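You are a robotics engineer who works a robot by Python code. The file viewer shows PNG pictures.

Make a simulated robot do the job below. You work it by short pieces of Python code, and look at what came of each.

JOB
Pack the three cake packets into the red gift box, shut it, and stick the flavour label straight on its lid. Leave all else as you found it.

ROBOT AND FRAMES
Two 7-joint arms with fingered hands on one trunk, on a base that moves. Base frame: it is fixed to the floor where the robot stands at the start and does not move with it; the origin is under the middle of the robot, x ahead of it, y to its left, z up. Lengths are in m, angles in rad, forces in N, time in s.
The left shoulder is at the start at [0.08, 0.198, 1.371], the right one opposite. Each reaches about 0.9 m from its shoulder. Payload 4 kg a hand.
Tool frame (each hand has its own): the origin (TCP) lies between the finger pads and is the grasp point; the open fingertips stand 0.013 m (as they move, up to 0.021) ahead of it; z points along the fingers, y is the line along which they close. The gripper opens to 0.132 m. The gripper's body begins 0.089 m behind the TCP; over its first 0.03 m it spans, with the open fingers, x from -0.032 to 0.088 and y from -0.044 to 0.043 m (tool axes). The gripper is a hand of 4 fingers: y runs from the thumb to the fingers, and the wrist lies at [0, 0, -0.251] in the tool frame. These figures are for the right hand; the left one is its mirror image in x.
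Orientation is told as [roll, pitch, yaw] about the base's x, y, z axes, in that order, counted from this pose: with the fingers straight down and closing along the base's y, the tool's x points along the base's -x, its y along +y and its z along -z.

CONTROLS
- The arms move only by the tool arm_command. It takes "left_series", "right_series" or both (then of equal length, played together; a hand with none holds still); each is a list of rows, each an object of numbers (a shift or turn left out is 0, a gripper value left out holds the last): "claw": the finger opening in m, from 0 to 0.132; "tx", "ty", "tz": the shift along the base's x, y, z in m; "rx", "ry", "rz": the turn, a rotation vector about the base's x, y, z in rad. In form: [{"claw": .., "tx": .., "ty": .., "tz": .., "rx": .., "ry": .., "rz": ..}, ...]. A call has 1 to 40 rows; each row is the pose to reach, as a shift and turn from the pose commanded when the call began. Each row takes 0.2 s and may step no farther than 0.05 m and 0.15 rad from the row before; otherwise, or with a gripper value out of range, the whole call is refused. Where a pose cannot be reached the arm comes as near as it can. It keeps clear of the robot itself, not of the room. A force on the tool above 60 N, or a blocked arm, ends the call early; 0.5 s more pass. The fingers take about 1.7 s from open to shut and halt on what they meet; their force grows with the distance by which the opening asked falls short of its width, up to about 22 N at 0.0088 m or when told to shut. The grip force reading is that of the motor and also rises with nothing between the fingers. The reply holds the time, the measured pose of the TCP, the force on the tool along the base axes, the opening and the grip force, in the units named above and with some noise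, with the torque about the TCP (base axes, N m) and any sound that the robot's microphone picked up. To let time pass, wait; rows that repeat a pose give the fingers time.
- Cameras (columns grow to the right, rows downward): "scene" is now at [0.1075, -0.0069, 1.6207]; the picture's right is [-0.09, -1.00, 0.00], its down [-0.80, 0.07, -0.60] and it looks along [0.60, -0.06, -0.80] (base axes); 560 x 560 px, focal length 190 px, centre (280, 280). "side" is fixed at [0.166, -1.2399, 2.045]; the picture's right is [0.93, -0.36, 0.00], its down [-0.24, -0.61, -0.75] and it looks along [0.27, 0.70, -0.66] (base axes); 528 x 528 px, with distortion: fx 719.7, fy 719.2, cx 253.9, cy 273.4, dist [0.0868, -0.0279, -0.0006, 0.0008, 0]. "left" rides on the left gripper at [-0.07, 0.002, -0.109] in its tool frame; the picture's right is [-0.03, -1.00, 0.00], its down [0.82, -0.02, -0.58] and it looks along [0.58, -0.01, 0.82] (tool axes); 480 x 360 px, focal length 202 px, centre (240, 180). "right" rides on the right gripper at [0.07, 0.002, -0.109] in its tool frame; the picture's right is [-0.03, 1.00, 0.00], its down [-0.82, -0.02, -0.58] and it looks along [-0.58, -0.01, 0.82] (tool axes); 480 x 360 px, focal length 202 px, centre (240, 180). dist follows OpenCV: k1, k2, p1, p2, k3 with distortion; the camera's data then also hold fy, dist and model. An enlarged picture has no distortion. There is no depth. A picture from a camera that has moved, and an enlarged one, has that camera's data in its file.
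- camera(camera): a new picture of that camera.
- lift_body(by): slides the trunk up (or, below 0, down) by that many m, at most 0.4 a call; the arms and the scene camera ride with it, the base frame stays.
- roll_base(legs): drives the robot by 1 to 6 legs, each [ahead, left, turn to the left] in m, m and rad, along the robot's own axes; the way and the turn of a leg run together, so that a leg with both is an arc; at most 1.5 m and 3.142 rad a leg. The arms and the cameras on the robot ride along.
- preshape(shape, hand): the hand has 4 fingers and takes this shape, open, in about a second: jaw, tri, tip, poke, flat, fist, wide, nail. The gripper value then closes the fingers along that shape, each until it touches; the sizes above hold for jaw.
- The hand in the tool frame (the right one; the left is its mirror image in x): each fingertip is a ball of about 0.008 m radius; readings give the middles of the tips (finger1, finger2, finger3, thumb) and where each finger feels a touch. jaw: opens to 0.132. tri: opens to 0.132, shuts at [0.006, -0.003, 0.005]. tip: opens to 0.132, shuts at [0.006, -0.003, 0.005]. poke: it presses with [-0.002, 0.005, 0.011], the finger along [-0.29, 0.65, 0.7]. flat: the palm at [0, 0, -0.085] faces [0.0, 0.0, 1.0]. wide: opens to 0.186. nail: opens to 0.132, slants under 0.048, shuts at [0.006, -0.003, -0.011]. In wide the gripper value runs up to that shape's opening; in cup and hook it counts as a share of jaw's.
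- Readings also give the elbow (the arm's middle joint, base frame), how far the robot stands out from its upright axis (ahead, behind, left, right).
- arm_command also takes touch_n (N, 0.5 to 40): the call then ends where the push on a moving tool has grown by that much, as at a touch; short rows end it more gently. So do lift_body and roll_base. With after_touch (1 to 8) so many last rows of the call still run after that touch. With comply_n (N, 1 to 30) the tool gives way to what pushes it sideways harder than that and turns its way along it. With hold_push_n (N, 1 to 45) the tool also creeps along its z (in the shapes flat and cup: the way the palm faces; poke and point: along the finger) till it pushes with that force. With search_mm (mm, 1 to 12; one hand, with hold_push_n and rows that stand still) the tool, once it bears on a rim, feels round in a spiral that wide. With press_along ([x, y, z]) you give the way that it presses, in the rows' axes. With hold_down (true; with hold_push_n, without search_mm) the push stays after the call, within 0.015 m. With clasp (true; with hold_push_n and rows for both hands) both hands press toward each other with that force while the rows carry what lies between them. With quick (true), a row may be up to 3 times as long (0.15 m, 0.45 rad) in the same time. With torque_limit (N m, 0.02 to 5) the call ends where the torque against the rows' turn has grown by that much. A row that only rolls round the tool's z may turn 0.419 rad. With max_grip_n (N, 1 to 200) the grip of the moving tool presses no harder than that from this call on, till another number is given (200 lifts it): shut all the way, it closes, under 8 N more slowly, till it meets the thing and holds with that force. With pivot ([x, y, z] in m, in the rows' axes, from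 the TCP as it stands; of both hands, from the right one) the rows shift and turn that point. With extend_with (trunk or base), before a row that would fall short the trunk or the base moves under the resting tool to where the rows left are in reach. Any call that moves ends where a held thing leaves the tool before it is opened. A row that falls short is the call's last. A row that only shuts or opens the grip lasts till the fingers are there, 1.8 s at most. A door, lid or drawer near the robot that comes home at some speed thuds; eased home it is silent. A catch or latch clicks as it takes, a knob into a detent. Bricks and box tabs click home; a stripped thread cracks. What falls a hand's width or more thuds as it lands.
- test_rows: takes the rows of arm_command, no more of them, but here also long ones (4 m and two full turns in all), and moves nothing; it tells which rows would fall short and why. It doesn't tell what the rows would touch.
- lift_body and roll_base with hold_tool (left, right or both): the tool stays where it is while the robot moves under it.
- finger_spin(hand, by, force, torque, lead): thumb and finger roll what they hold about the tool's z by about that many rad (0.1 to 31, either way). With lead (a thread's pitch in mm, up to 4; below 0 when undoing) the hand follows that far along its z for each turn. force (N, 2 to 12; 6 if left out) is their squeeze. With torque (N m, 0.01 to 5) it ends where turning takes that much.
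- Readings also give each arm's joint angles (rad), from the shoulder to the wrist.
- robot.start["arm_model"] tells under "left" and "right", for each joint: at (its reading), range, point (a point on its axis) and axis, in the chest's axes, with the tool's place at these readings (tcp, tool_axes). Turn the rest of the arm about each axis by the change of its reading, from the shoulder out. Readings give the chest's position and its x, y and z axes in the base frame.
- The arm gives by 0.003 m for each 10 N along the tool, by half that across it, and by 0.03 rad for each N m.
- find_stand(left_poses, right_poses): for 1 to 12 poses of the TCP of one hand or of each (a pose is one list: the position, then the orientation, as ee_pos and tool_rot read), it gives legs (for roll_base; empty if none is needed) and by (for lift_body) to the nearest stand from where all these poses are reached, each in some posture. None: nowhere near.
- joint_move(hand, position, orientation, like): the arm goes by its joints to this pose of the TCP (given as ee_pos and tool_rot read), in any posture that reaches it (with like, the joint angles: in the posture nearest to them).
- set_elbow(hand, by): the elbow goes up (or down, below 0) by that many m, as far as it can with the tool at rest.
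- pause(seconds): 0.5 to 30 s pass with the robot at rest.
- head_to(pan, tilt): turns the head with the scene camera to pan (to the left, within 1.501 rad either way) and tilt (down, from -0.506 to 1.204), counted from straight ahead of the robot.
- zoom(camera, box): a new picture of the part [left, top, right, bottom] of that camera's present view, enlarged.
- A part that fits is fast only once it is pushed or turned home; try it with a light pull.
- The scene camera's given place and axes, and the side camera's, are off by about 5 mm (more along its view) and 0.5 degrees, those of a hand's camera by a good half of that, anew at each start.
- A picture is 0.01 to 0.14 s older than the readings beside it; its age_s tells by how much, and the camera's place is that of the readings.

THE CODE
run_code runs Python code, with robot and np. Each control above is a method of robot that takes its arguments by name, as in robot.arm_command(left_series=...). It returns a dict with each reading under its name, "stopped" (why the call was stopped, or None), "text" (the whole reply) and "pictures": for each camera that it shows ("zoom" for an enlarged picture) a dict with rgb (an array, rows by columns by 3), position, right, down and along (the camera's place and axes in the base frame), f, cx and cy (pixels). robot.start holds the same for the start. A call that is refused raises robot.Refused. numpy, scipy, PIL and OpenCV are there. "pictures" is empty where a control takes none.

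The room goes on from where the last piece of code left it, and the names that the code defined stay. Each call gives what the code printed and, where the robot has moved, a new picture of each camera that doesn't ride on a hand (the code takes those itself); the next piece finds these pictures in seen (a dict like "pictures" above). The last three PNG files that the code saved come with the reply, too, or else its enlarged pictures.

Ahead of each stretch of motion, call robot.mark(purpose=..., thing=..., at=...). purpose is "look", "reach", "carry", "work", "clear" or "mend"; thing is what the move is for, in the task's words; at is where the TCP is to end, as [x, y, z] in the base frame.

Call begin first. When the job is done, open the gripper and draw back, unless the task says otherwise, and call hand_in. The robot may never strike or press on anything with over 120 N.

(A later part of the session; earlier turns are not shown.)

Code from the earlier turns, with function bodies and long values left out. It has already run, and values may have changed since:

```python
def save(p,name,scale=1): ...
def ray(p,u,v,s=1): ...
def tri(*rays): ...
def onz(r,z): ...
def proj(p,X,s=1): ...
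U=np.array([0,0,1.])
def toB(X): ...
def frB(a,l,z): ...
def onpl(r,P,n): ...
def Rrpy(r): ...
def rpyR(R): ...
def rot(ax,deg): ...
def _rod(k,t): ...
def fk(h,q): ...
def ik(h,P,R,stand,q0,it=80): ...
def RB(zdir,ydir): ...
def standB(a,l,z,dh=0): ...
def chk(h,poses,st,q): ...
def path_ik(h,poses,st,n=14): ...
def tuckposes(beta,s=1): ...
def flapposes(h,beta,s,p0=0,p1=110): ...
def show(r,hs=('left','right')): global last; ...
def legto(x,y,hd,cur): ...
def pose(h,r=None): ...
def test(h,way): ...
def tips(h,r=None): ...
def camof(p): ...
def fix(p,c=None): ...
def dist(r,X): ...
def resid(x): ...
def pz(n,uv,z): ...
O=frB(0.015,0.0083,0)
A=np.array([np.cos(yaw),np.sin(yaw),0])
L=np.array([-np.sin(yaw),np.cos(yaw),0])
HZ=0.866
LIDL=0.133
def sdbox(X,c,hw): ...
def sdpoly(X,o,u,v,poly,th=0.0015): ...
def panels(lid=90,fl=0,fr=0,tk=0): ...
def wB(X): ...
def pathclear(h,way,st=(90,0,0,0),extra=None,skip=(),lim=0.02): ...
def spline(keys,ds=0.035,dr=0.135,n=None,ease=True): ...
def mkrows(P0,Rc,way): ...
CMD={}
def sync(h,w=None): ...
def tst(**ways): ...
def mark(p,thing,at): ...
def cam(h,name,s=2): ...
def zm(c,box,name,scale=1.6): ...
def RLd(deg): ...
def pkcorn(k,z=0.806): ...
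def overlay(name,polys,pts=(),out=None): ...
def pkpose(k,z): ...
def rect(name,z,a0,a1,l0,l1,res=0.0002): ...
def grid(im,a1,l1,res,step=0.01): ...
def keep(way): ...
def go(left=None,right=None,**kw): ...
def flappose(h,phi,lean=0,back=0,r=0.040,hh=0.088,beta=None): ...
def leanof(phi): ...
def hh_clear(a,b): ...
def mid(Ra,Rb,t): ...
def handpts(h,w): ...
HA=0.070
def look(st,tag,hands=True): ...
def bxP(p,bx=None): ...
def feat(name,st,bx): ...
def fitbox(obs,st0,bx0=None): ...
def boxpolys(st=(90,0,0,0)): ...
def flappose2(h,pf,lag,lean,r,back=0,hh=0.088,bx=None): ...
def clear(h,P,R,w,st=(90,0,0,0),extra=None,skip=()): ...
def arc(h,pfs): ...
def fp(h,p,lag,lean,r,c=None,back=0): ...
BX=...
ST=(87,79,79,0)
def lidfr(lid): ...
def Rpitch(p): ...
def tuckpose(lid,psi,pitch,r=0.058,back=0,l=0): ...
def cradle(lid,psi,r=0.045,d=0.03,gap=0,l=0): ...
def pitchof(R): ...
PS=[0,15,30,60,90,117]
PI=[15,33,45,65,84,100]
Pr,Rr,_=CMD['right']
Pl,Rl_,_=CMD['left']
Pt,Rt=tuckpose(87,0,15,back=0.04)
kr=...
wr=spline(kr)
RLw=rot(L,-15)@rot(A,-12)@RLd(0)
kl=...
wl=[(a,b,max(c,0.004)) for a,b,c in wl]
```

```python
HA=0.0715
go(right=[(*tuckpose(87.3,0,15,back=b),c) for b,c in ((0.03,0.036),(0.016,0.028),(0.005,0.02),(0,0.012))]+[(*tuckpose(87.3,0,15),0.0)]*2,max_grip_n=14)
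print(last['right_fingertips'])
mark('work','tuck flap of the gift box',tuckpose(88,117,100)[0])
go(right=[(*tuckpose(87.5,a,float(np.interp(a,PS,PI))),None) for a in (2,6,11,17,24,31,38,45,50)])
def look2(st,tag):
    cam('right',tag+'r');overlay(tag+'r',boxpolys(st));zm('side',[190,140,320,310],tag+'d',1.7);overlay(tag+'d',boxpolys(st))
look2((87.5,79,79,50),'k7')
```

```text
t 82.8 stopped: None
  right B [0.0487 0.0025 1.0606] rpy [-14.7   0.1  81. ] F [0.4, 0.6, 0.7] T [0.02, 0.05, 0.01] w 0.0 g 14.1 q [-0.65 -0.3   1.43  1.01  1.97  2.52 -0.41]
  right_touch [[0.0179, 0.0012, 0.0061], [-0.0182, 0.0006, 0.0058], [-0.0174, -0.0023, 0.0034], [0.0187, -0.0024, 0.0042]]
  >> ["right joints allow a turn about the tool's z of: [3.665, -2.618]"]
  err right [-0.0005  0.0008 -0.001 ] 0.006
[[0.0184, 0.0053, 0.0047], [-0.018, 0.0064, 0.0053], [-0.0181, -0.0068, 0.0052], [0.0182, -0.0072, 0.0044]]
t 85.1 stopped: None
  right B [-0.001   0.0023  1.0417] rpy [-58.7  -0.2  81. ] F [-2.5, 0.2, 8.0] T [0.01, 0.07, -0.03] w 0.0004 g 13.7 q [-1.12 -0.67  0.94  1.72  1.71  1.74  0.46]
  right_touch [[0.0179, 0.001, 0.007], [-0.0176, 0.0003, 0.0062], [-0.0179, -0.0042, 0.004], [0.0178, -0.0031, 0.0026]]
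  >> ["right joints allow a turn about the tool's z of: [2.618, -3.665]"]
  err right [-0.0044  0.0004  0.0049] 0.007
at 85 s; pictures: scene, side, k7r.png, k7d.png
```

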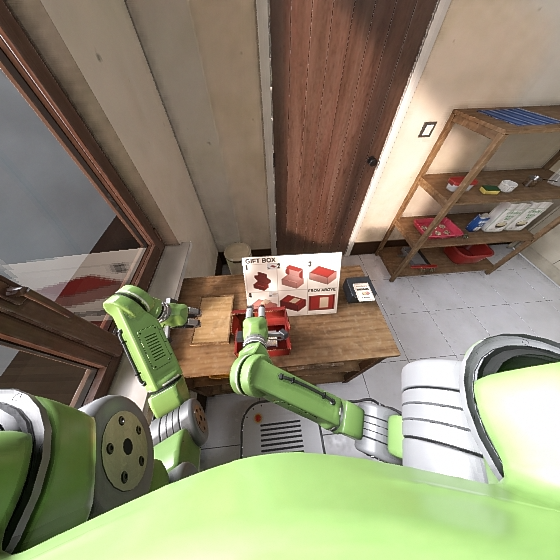

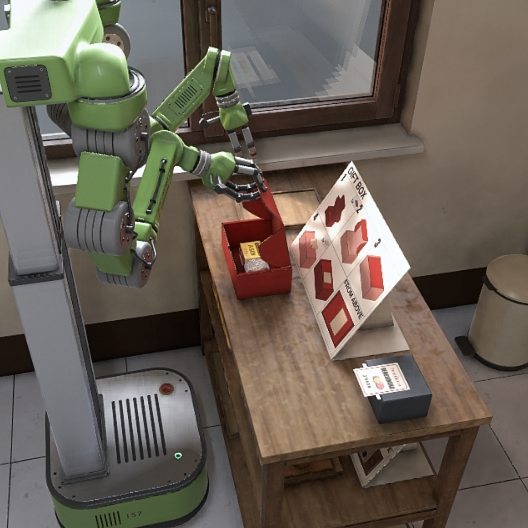

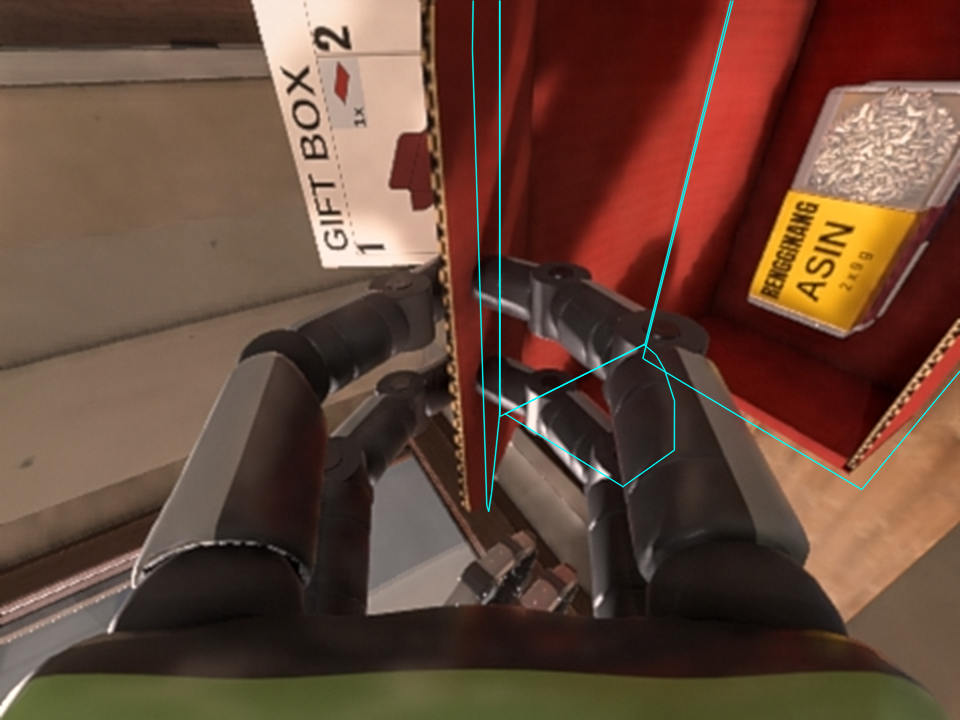

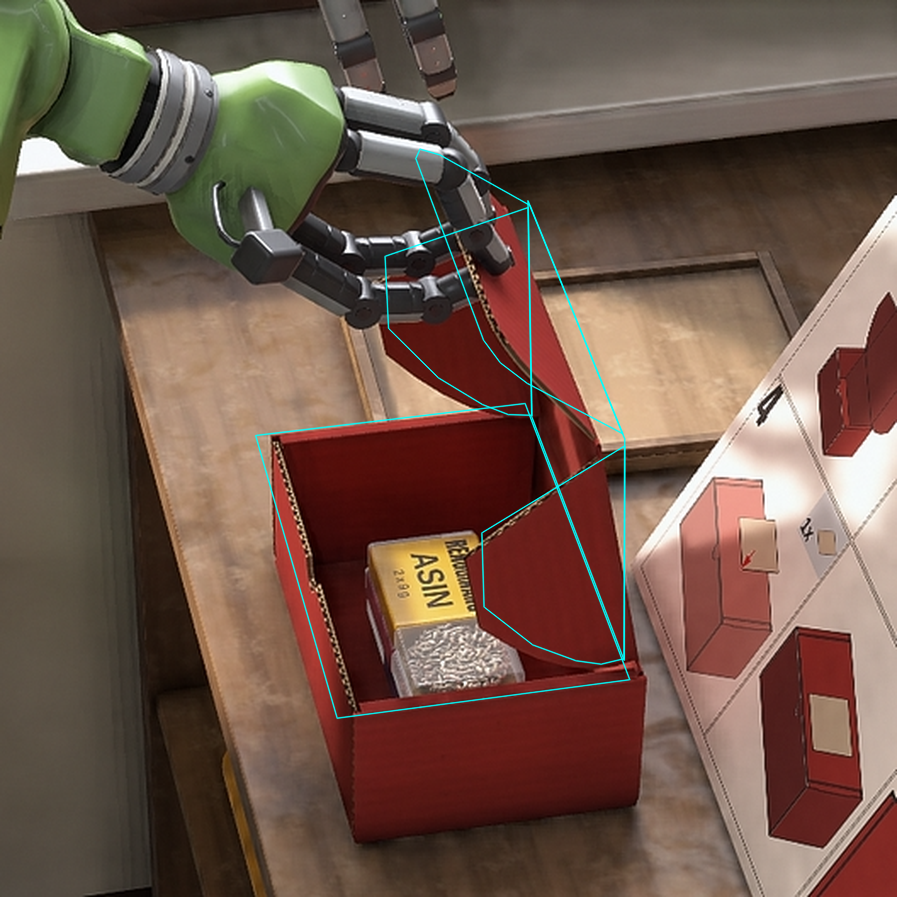

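```python
zm('side',[205,165,315,305],'k7e',1.7);cam('left','k7l');cam('right','k7r')
BX,ST=fitbox([('k7d','FL',(272,436)),('k7d','FR',(354,714)),('k7d','FRb',(354,841)),('k7d','BR',(646,675)),('k7d','lidR',(601,449)),('k7d','Rt',(467,557)),('k7d','lidL',(505,212)),('k7r','FL',(848,472)),('k7r','tkL',(466,500))],(78,79,79,28))
overlay('k7e',boxpolys(ST));overlay('k7r',boxpolys(ST));overlay('k7l',boxpolys(ST))
H,e,n=lidfr(ST[0]);C=np.mean(tips('right'),0)-H-LIDL*e;print('pinch r',np.hypot(C@e,C@n),'psi',np.degrees(np.arctan2(C@n,C@e)))
```

```text
box [-3.6 -0.1 -0.5] lid,fl,fr,tk [79.1 79.  79.8 28.7] res [0.6 1.9 3.7 2.5 0.2 0.7 1.6 2.8 4.5]
pinch r 0.059121299655063325 psi 30.04937215654111
at 85 s; pictures: k7e.png, k7r.png, k7l.png
```

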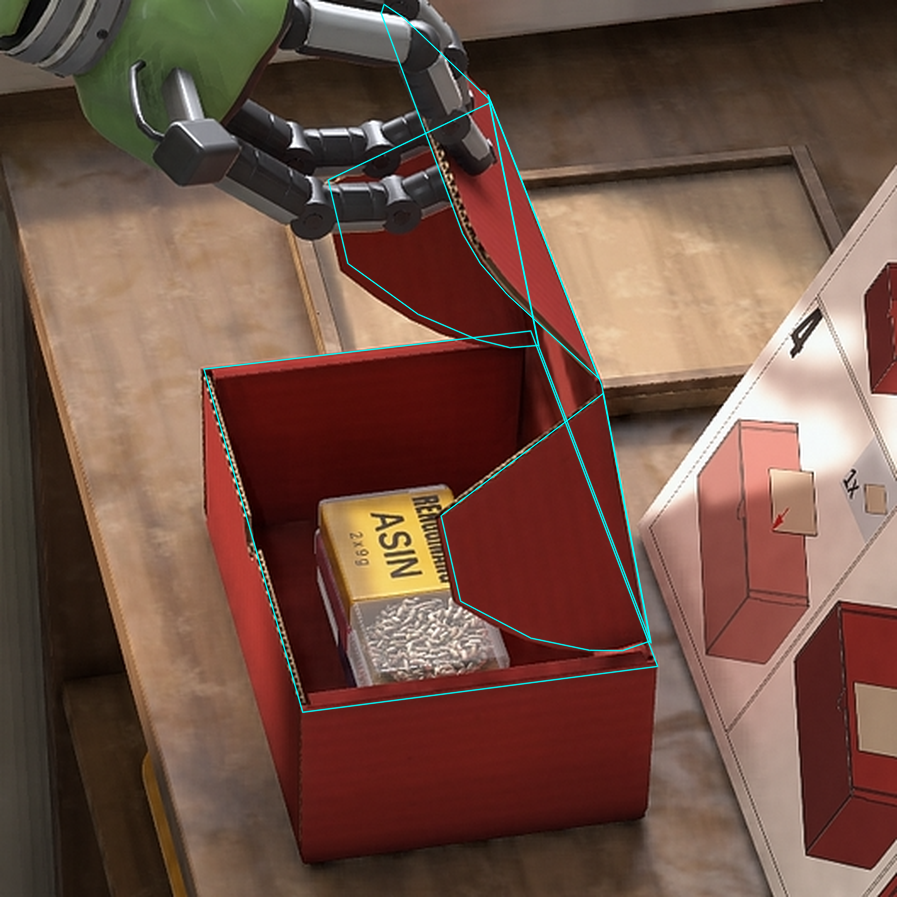

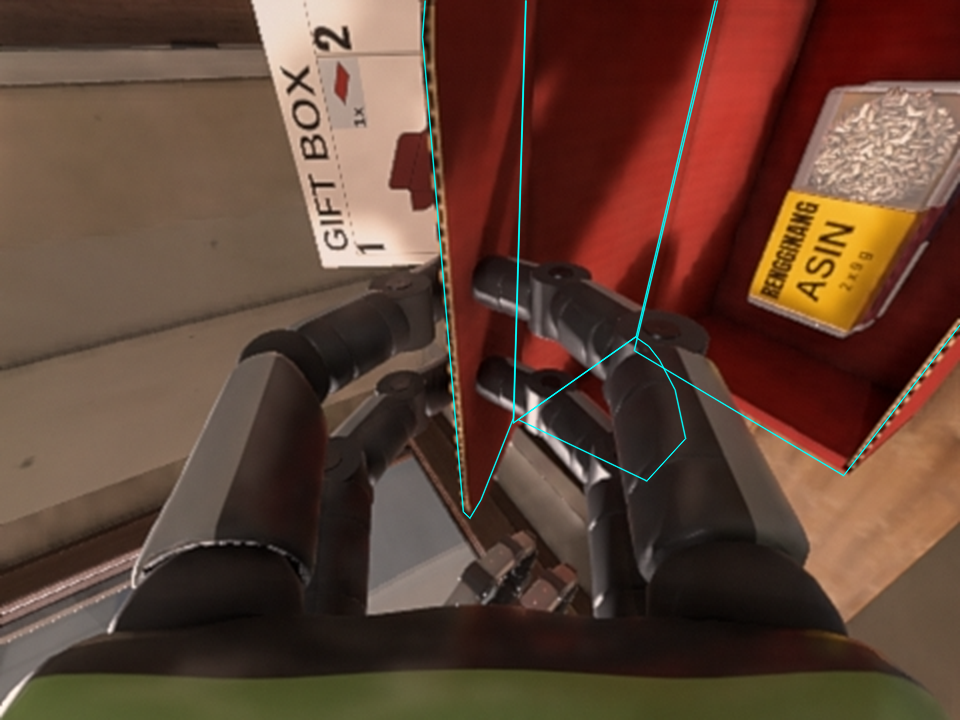

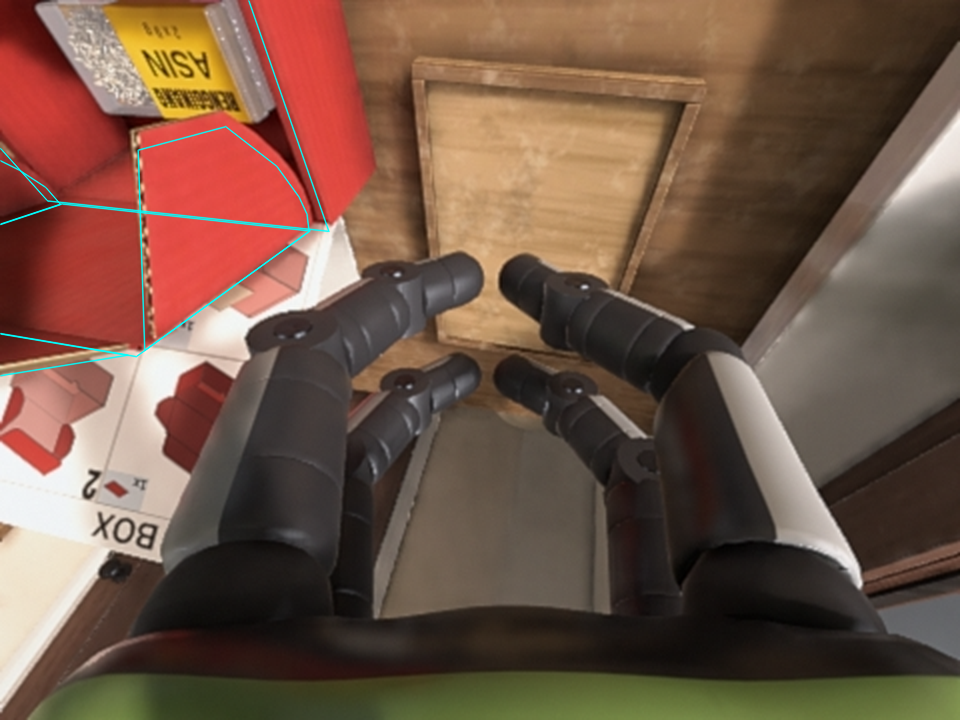

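```python
print(toB(CMD['right'][0]),toB(tuckpose(84,48,58.7,0.059)[0]))
seq=[(85,53,61),(86,59,64),(87,66,68),(88,73,73),(89,80,78),(89,86,82)]
go(right=[(*tuckpose(a,b,c,0.059),None) for a,b,c in seq])
look2((88,79,79,80),'k8')
```

```text
[0.0034 0.0019 1.0368] [ 0.002  -0.0001  1.0355]
t 86.7 stopped: None
  right B [0.0003 0.0004 1.0068] rpy [-82.2  -0.1  81. ] F [-1.1, 0.5, 3.9] T [0.02, -0.07, 0.09] w 0.0005 g 14.1 q [-1.25 -0.6   0.64  1.58  1.29  1.52  1.04]
  right_touch [[0.0186, 0.0, 0.0045], [-0.0183, 0.0001, 0.0053], [-0.0177, -0.0031, 0.0044], [0.0176, -0.003, 0.0054]]
  >> ["right joints allow a turn about the tool's z of: [1.92, -4.363]"]
  err right [-0.0014  0.0005  0.004 ] 0.005
at 87 s; pictures: scene, side, k8r.png, k8d.png
```

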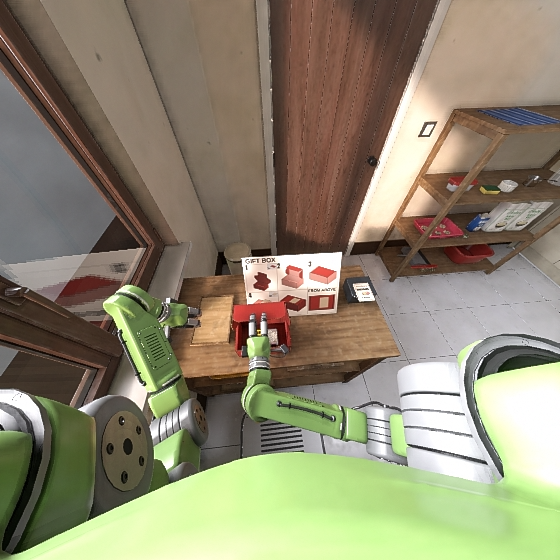

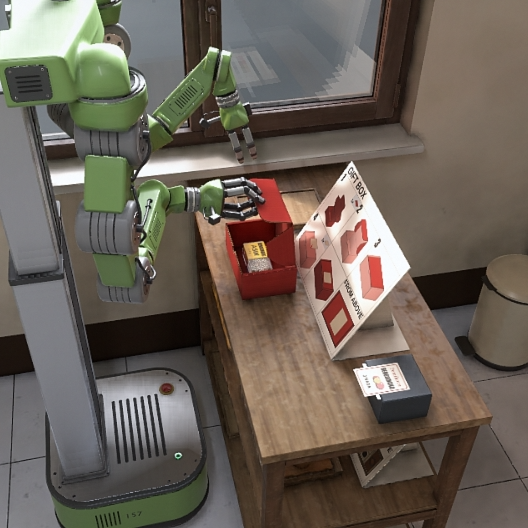

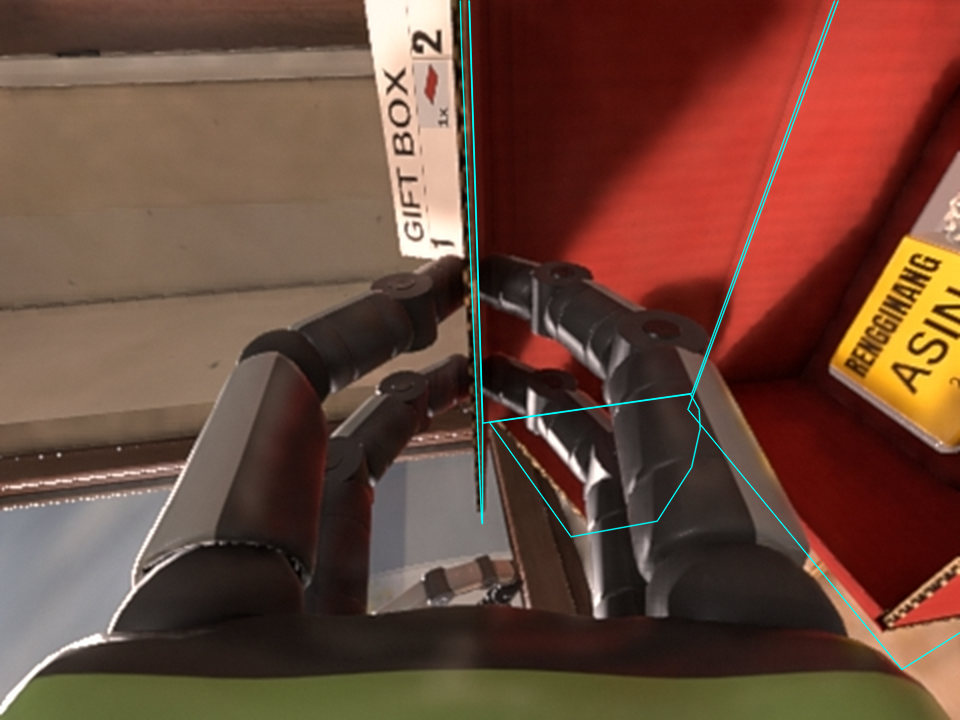

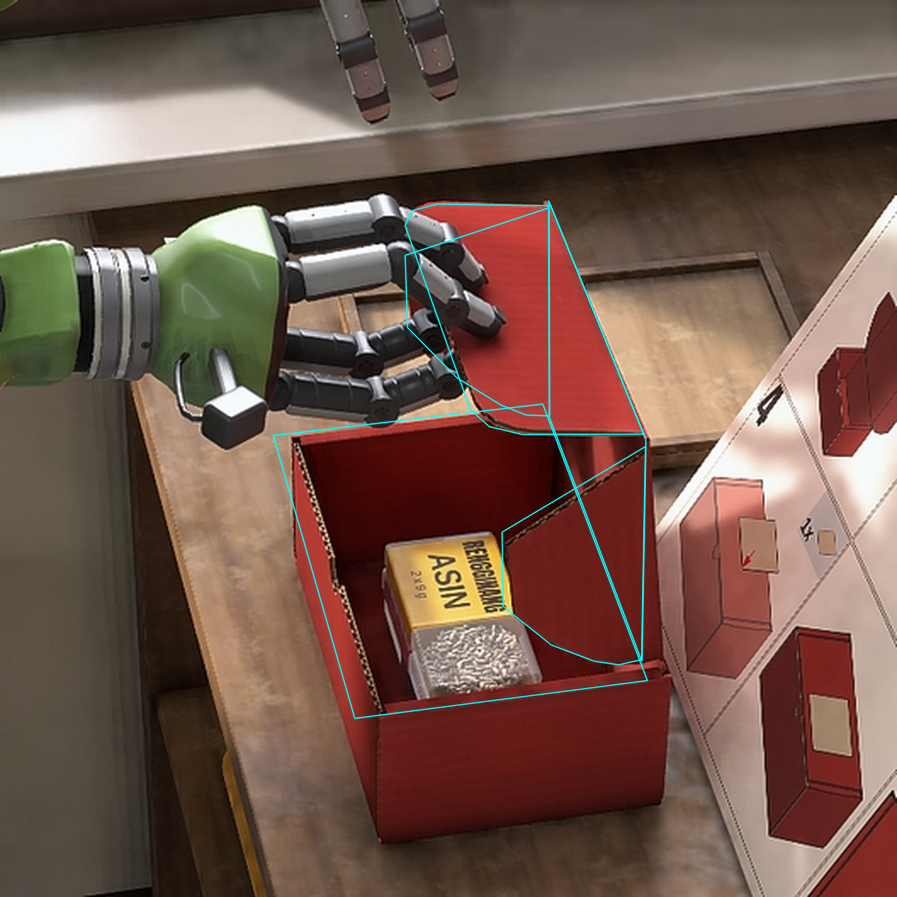

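```python
zm('scene',[205,270,315,380],'k8s')
BX,ST=fitbox([('k8d','FL',(292,437)),('k8d','FR',(378,713)),('k8d','FRb',(380,841)),('k8d','BR',(671,675)),('k8d','lidR',(650,441)),('k8d','Rt',(507,545)),('k8d','lidL',(551,204)),('k8r','FL',(884,627)),('k8r','tkL',(478,505))],(84,79,79,77))
overlay('k8s',boxpolys(ST))
H,e,n=lidfr(ST[0]);C=np.mean(tips('right'),0)-H-LIDL*e;print('pinch r',np.hypot(C@e,C@n),'psi',np.degrees(np.arctan2(C@n,C@e)))
sync('left',0.004)
Rs=rot(L,10)@rot(A,-33)@RLd(0);print(toB(O+Rs[:,2]))
aw=0.0735+BX[0]
Ps=frB(aw+0.0275,0.078,0.845)
kl=[CMD['left'],(frB(0.085,0.2,0.945),mid(CMD['left'][1],Rs,0.7),0.004),(frB(aw+0.036,0.125,0.885),Rs,0.004),(Ps+0.005*A,Rs,0.004)]
wl=spline(kl);pathclear('left',wl,ST,lim=0.03);tst(left=wl)
print(clear('left',Ps,Rs,0.006,ST));print(min(hh_clear(a,CMD['right']) for a in wl))
```

```text
box [ 7.7 -1.8 -0.4] lid,fl,fr,tk [83.8 79.  79.3 74.5] res [1.9 2.1 3.3 2.  0.5 2.2 0.5 3.8 2.7]
pinch r 0.060281197054044645 psi 75.11570495183732
[-0.1456 -0.5446 -0.8259]
left 9 rows; near: {'back': (0.0071, 8), 'wallL': (0.0089, 8), 'card': (-0.0045, 8), 'lid': (0.0101, 8), 'flapL': (0.0149, 6)}
every row is in reach
{'table': 0.04184467422728145, 'front': 0.1258038770447011, 'back': 0.0020049610317642245, 'wallL': 0.0038435078855081316, 'wallR': 0.15704398294996819, 'sill': 0.2321698943754627, 'disp': 0.480151080077928, 'card': -0.0001559413087000635, 'lid': 0.0051519291041721895, 'flapL': 0.01807363290651235, 'flapR': 0.15098074052966293, 'tuck': 0.04554763273038029}
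0.11284752127151662
at 87 s; pictures: scene, side, k8s.png
```

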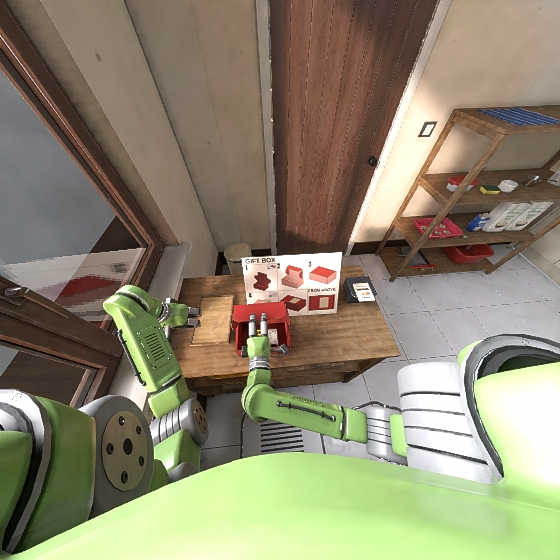

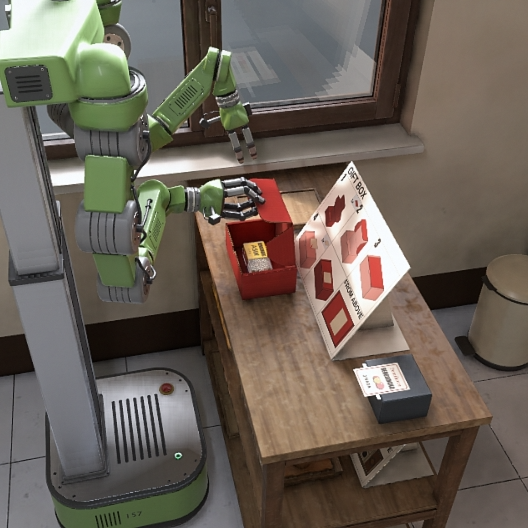

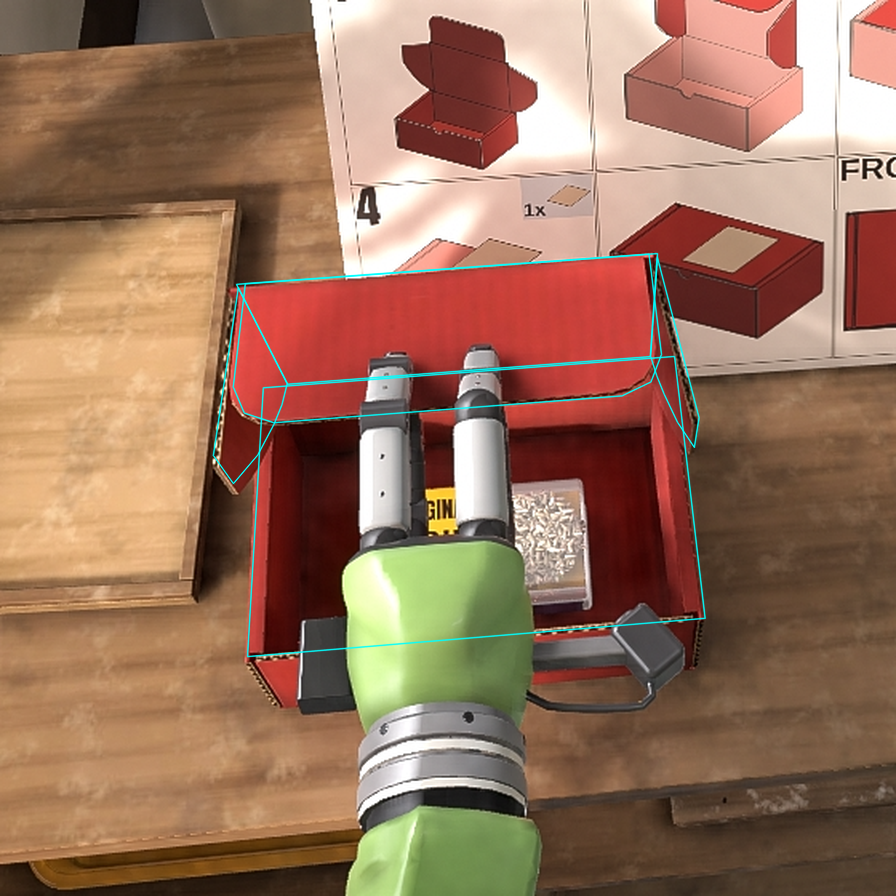

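```python
BX[0]=0.007
aw=0.0725+BX[0]
Ps=frB(aw+0.0275,0.091,0.849)
kl=[CMD['left'],(frB(0.085,0.205,0.945),mid(CMD['left'][1],Rs,0.7),0.004),(frB(aw+0.036,0.135,0.887),Rs,0.004),(Ps+0.004*A,Rs,0.004)]
wl=spline(kl);pathclear('left',wl,ST,lim=0.03)
mark('reach','gift box (steady it from behind)',Ps)
go(left=keep(wl))
go(left=[(Ps+0.001*A,Rs,None),(Ps-0.002*A,Rs,None)],touch_n=1.5)
cam('left','k9l');overlay('k9l',boxpolys(ST),tips('left'));show(last)
```

```text
left 9 rows; near: {'back': (0.0051, 8), 'wallL': (0.0068, 8), 'card': (0.0069, 8), 'lid': (0.0073, 8), 'flapL': (0.0094, 7)}
t 89.2 stopped: None
  left B [0.1115 0.0909 0.8469] rpy [ 32.9 -10.2 171.3] F [1.0, -0.1, 0.3] T [0.02, 0.05, -0.03] w 0.0048 g 0.1 q [0.14 0.3  0.33 0.96 2.86 2.29 0.71]
  right_touch [[0.0173, -0.0001, 0.0053], [-0.018, 0.0001, 0.0046], [-0.0178, -0.0028, 0.0048], [0.0182, -0.002, 0.0042]]
  >> ["left joints allow a turn about the tool's z of: [3.665, -2.269]"]
  err left [ 0.0005 -0.0001 -0.0021] 0.004
t 90.1 stopped: None
  left B [0.1038 0.0907 0.8472] rpy [ 32.9 -10.1 171.3] F [0.9, 0.2, 0.6] T [0.01, 0.0, 0.02] w 0.0048 g 0.1 q [0.14 0.27 0.35 0.99 2.86 2.31 0.71]
  left_touch [None, None, None, [-0.0258, -0.0109, 0.0069]]
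  right_touch [[0.0177, 0.0016, 0.0045], [-0.0181, 0.0011, 0.005], [-0.0188, -0.0019, 0.0051], [0.0174, -0.0023, 0.0046]]
  >> ["left joints allow a turn about the tool's z of: [3.665, -2.269]"]
  err left [-0.0012 -0.0003 -0.0018] 0.002
t 90.1 stopped: None
  left B [0.1038 0.0907 0.8472] rpy [ 32.9 -10.1 171.3] F [0.9, 0.2, 0.6] T [0.01, 0.0, 0.02] w 0.0048 g 0.1 q [0.14 0.27 0.35 0.99 2.86 2.31 0.71]
  right B [0.0019 0.0008 1.0039] rpy [-81.9  -0.1  80.8] F [-0.1, 0.5, 2.6] T [0.03, 0.02, 0.08] w 0.0005 g 14.0 q [-1.25 -0.63  0.7   1.56  1.29  1.52  1.03]
  left_touch [None, None, None, [-0.0258, -0.0109, 0.0069]]
  right_touch [[0.0177, 0.0016, 0.0045], [-0.0181, 0.0011, 0.005], [-0.0188, -0.0019, 0.0051], [0.0174, -0.0023, 0.0046]]
at 90 s; pictures: scene, side, k9l.png
```

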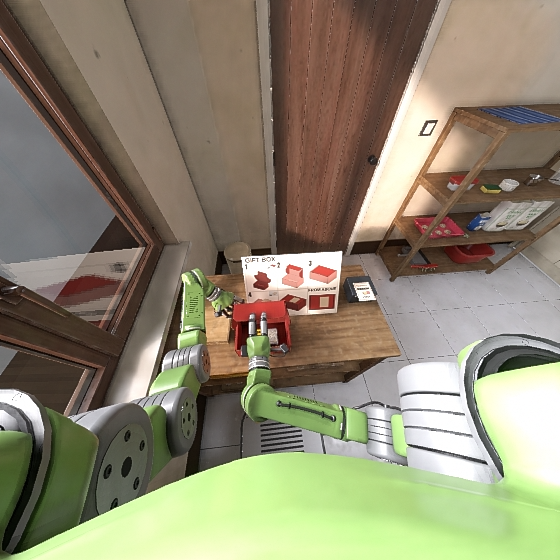

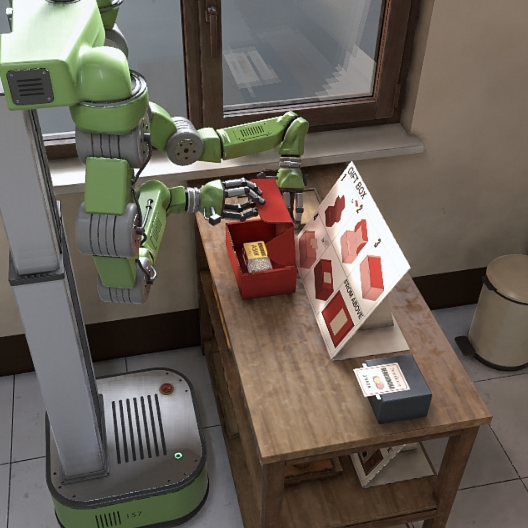

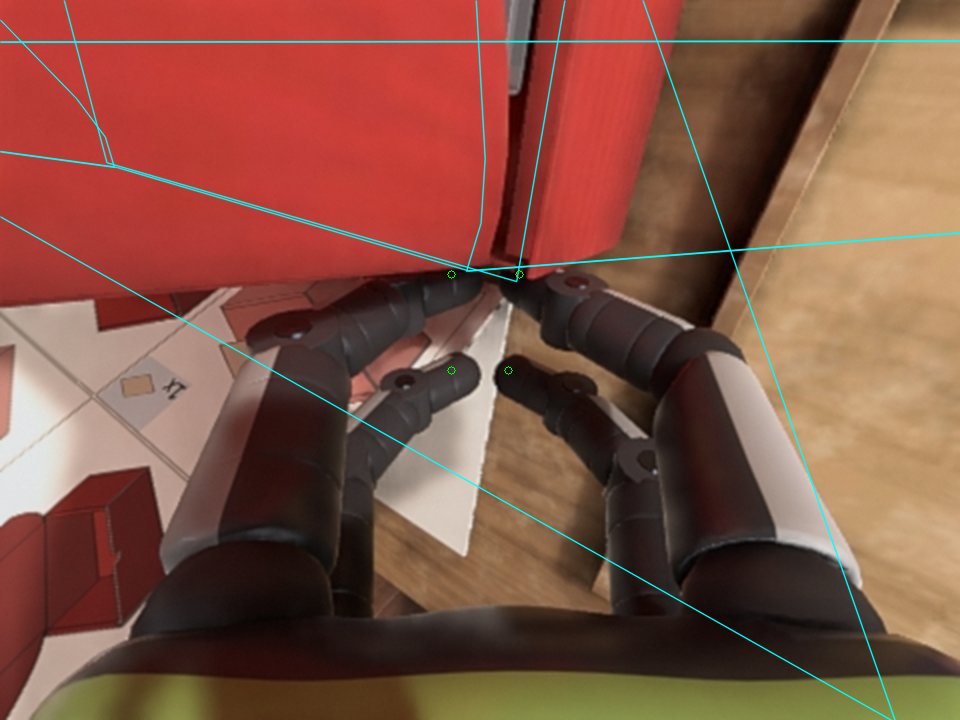

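```python
BX=np.array([0.005,-0.001,-0.4])
seq=[(85,82,84),(86,89,88),(86,96,92),(86,103,96),(86,110,99),(86,116,102),(86,121,104)]
wr=[(*tuckpose(a,b,c,0.06),None) for a,b,c in seq]
print(toB(CMD['right'][0]),toB(wr[0][0]))
pathclear('right',[(a,b,0.002) for a,b,c in wr],[(a,79,79,b) for a,b,c in seq],lim=0.03);tst(right=wr)
mark('work','tuck flap of the gift box',wr[-1][0])
go(right=wr);show(last,('left',))
look2((86,79,79,118),'k10');zm('scene',[205,270,315,380],'k10s');overlay('k10s',boxpolys((86,79,79,118)))
```

```text
[ 0.0017 -0.0001  1.0028] [ 0.     -0.001   1.0022]
right 7 rows; near: {'tuck': (-0.0012, 6)}
every row is in reach
t 91.9 stopped: None
  right B [ 0.0112 -0.0012  0.9647] rpy [-104.2    0.    81.4] F [-1.3, -0.8, 5.6] T [-0.02, -0.11, 0.0] w 0.0004 g 14.0 q [-1.19 -0.37  0.41  1.2   0.74  1.56  1.54]
  left_touch [None, None, None, [-0.0255, -0.011, 0.0052]]
  right_touch [[0.0181, 0.0014, 0.0035], [-0.0189, 0.0008, 0.0032], [-0.0186, -0.0019, 0.006], [0.0182, -0.0024, 0.0058]]
  >> ["right joints allow a turn about the tool's z of: [1.396, -4.712]"]
  err right [-0.002  -0.0001  0.0016] 0.01
t 91.9 stopped: None
  left B [0.1038 0.0908 0.847 ] rpy [ 32.9 -10.2 171.3] F [1.7, 0.0, 0.6] T [0.01, 0.03, 0.01] w 0.0048 g 0.1 q [0.14 0.27 0.34 0.98 2.86 2.31 0.71]
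  left_touch [None, None, None, [-0.0255, -0.011, 0.0052]]
  right_touch [[0.0181, 0.0014, 0.0035], [-0.0189, 0.0008, 0.0032], [-0.0186, -0.0019, 0.006], [0.0182, -0.0024, 0.0058]]
at 92 s; pictures: scene, side, k10r.png, k10d.png, k10s.png
```

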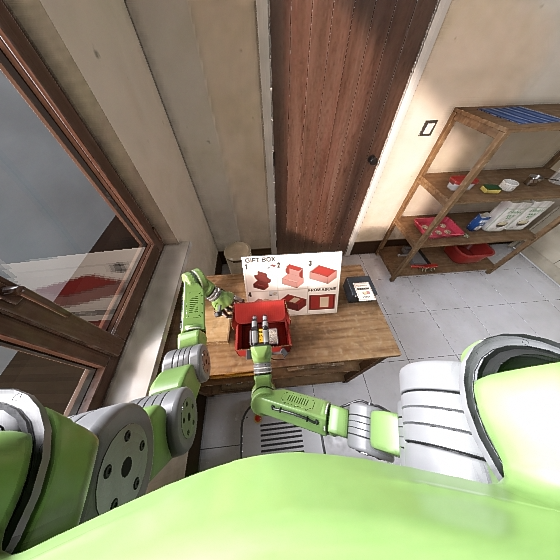

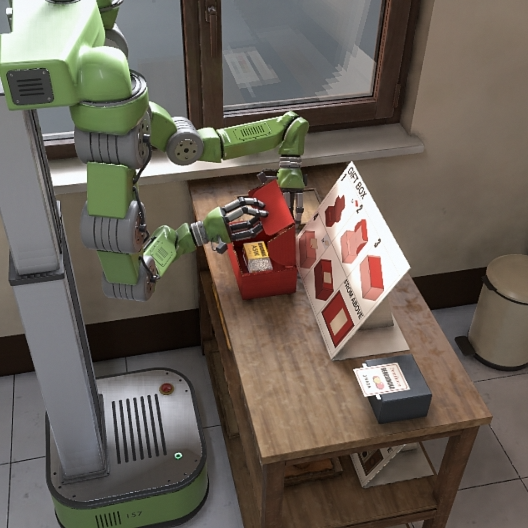

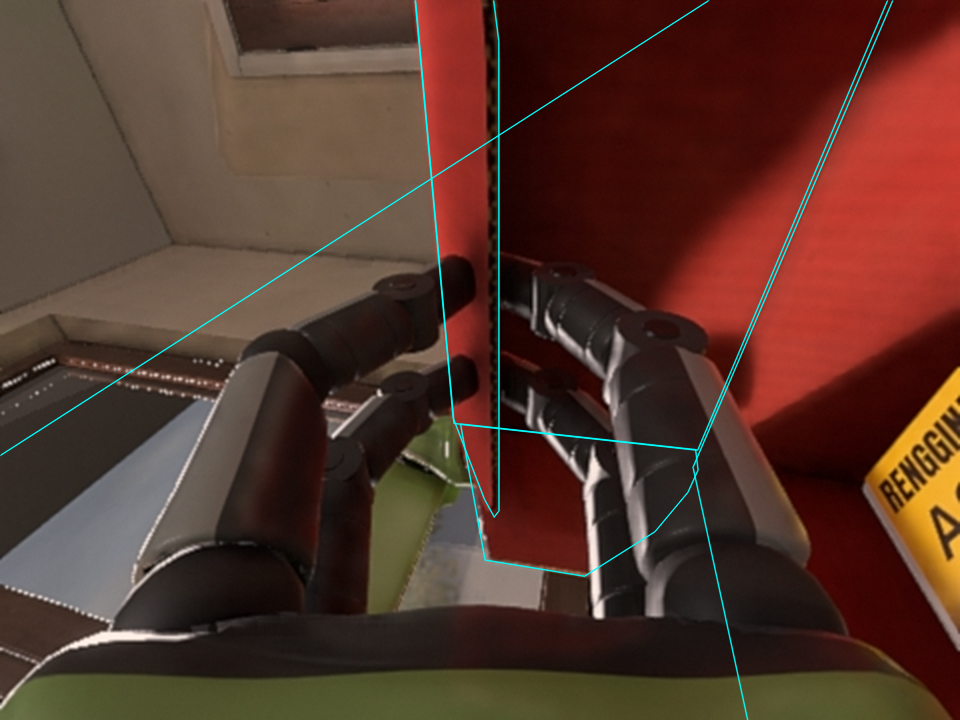

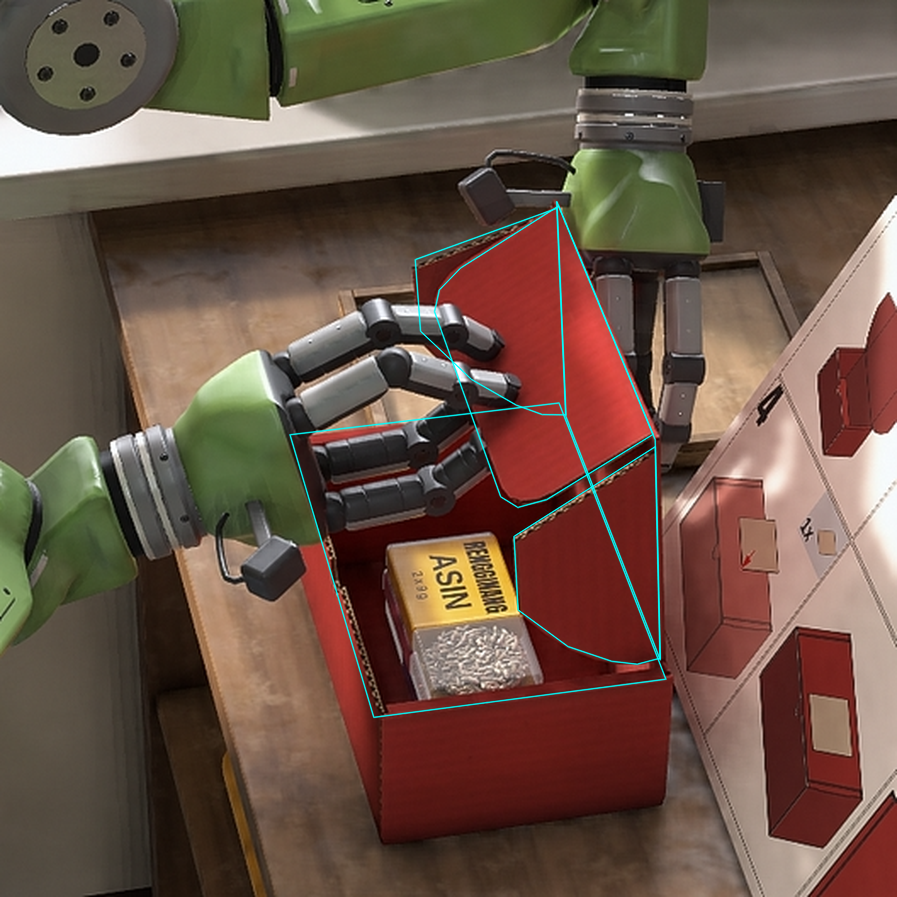

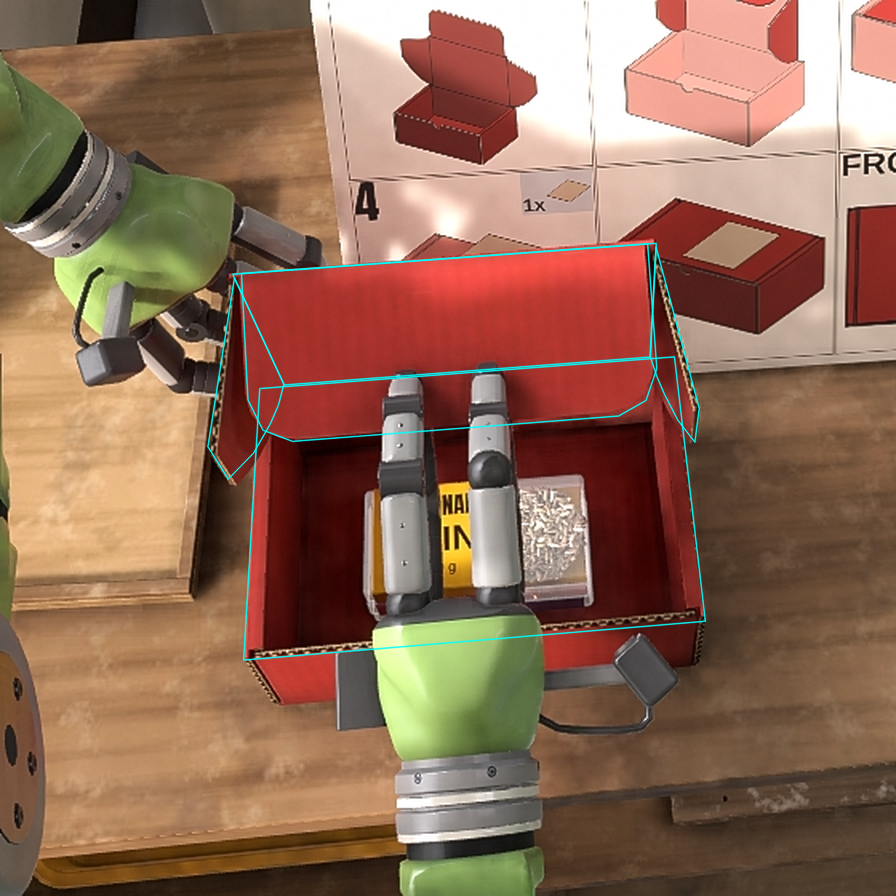

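```python
def cradle2(lid,psi,rho=-8,r=0.045,gap=0,l=0.02):
    H,e,n=lidfr(lid);ps=np.radians(psi);t=np.cos(ps)*e+np.sin(ps)*n;o=np.sin(ps)*e-np.cos(ps)*n
    B1=H+LIDL*e+r*t+0.0095*o;R=Rpitch(90-lid+rho);y=R[:,1]
    s=((B1-H)@n+0.0095+gap)/(y@n)
    return B1-y*s/2+l*L-0.005*R[:,2],R,float(s-0.016)
c0=cradle2(86,114);print(toB(c0[0]),c0[2],pitchof(c0[1]))
Pab=c0[0]+0.05*U+0.002*A;Rab=Rpitch(0)
kr=[CMD['right'][:2]+(0.0,),(*tuckpose(86,105,94,0.06),0.008),(*tuckpose(86,88,82,0.06,0.003),0.03),(*tuckpose(86,78,70,0.06,0.03),0.04),(frB(-0.025,0.01,1.056),Rpitch(42),0.046),(Pab-0.015*A+0.008*U,Rpitch(12),0.046),(Pab,Rab,0.046)]
wr=spline(kr)
sts=[(86,79,79,max(74,min(117,117-11*(i+1)))) for i in range(len(wr))]
for i,(x,s_) in enumerate(zip(wr,sts)): print(i,np.round(toB(x[0]),3),round(pitchof(x[1])),round(x[2],3),round(clear('right',*x,(86,79,79,74))['tuck'],4),round(hh_clear(CMD['left'],x),3))
tst(right=wr+[cradle2(86,114,-4),cradle2(60,114),cradle2(28,114)])
```

```text
[0.0508 0.0187 0.989 ] 0.03900888640422589 -3.999902839229426
0 [ 0.009 -0.001  0.97 ] 100 0.003 0.0094 0.096
1 [ 0.004 -0.001  0.982] 92 0.011 -0.0064 0.104
2 [ 0.001 -0.001  0.993] 85 0.026 -0.0073 0.109
3 [-0.01  -0.001  1.006] 77 0.035 0.007 0.125
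4 [-0.025 -0.001  1.019] 70 0.04 0.0196 0.134
5 [-0.025  0.002  1.032] 63 0.043 0.0191 0.136
6 [-0.026  0.006  1.044] 55 0.044 0.0212 0.14
7 [-0.025  0.009  1.053] 48 0.046 0.027 0.143
8 [-0.024  0.01   1.056] 40 0.046 0.031 0.146
9 [-0.014  0.012  1.055] 33 0.046 0.025 0.141
10 [0.005 0.014 1.053] 26 0.046 0.014 0.13
11 [0.025 0.017 1.05 ] 18 0.046 0.0118 0.115
12 [0.04  0.019 1.046] 11 0.046 0.0148 0.105
13 [0.049 0.019 1.042] 3 0.046 0.0157 0.098
14 [0.053 0.019 1.039] 0 0.046 0.0156 0.095
every row is in reach
at 92 s; pictures: scene, side
```

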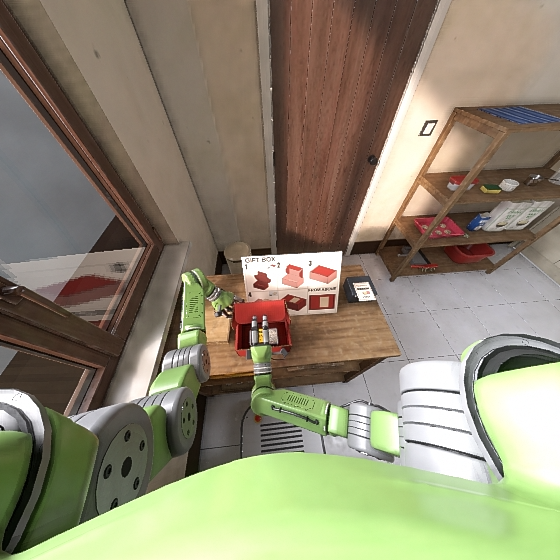

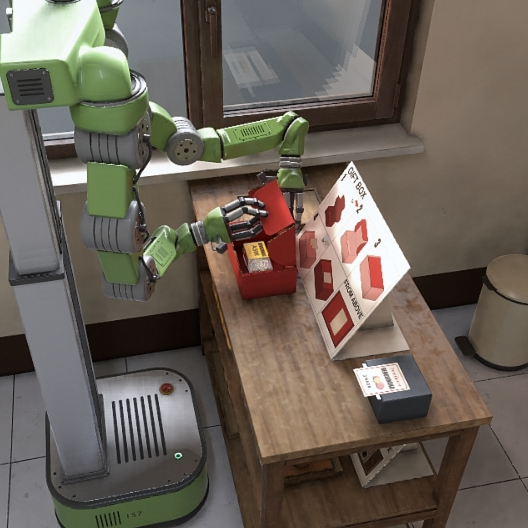

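```python
Pab=c0[0]+0.055*U+0.002*A
kr=[CMD['right'][:2]+(0.0,),(*tuckpose(86,105,94,0.06),0.008),(*tuckpose(86,88,82,0.06,0.003),0.03),(*tuckpose(86,76,70,0.06,0.03),0.04),(frB(-0.022,0.01,1.066),Rpitch(42),0.046),(Pab-0.017*A+0.016*U,Rpitch(12),0.046),(Pab,Rab,0.046)]
wr=spline(kr);wr[0]=(wr[0][0],wr[0][1],None)
mark('reach','lid of the gift box',c0[0])
go(right=wr)
look2((86,79,79,74),'k11')
```

```text
t 96.2 stopped: None
  right B [0.0529 0.0194 1.0429] rpy [ 0.1  0.  81.1] F [0.6, -0.5, -0.3] T [0.01, 0.02, 0.0] w 0.0458 g 0.0 q [-0.59 -0.04  1.43  0.62  1.99  2.7  -0.54]
  >> ["right joints allow a turn about the tool's z of: [3.665, -2.618]"]
  err right [ 0.0001  0.0007 -0.0011] 0.004
at 96 s; pictures: scene, side, k11r.png, k11d.png
```

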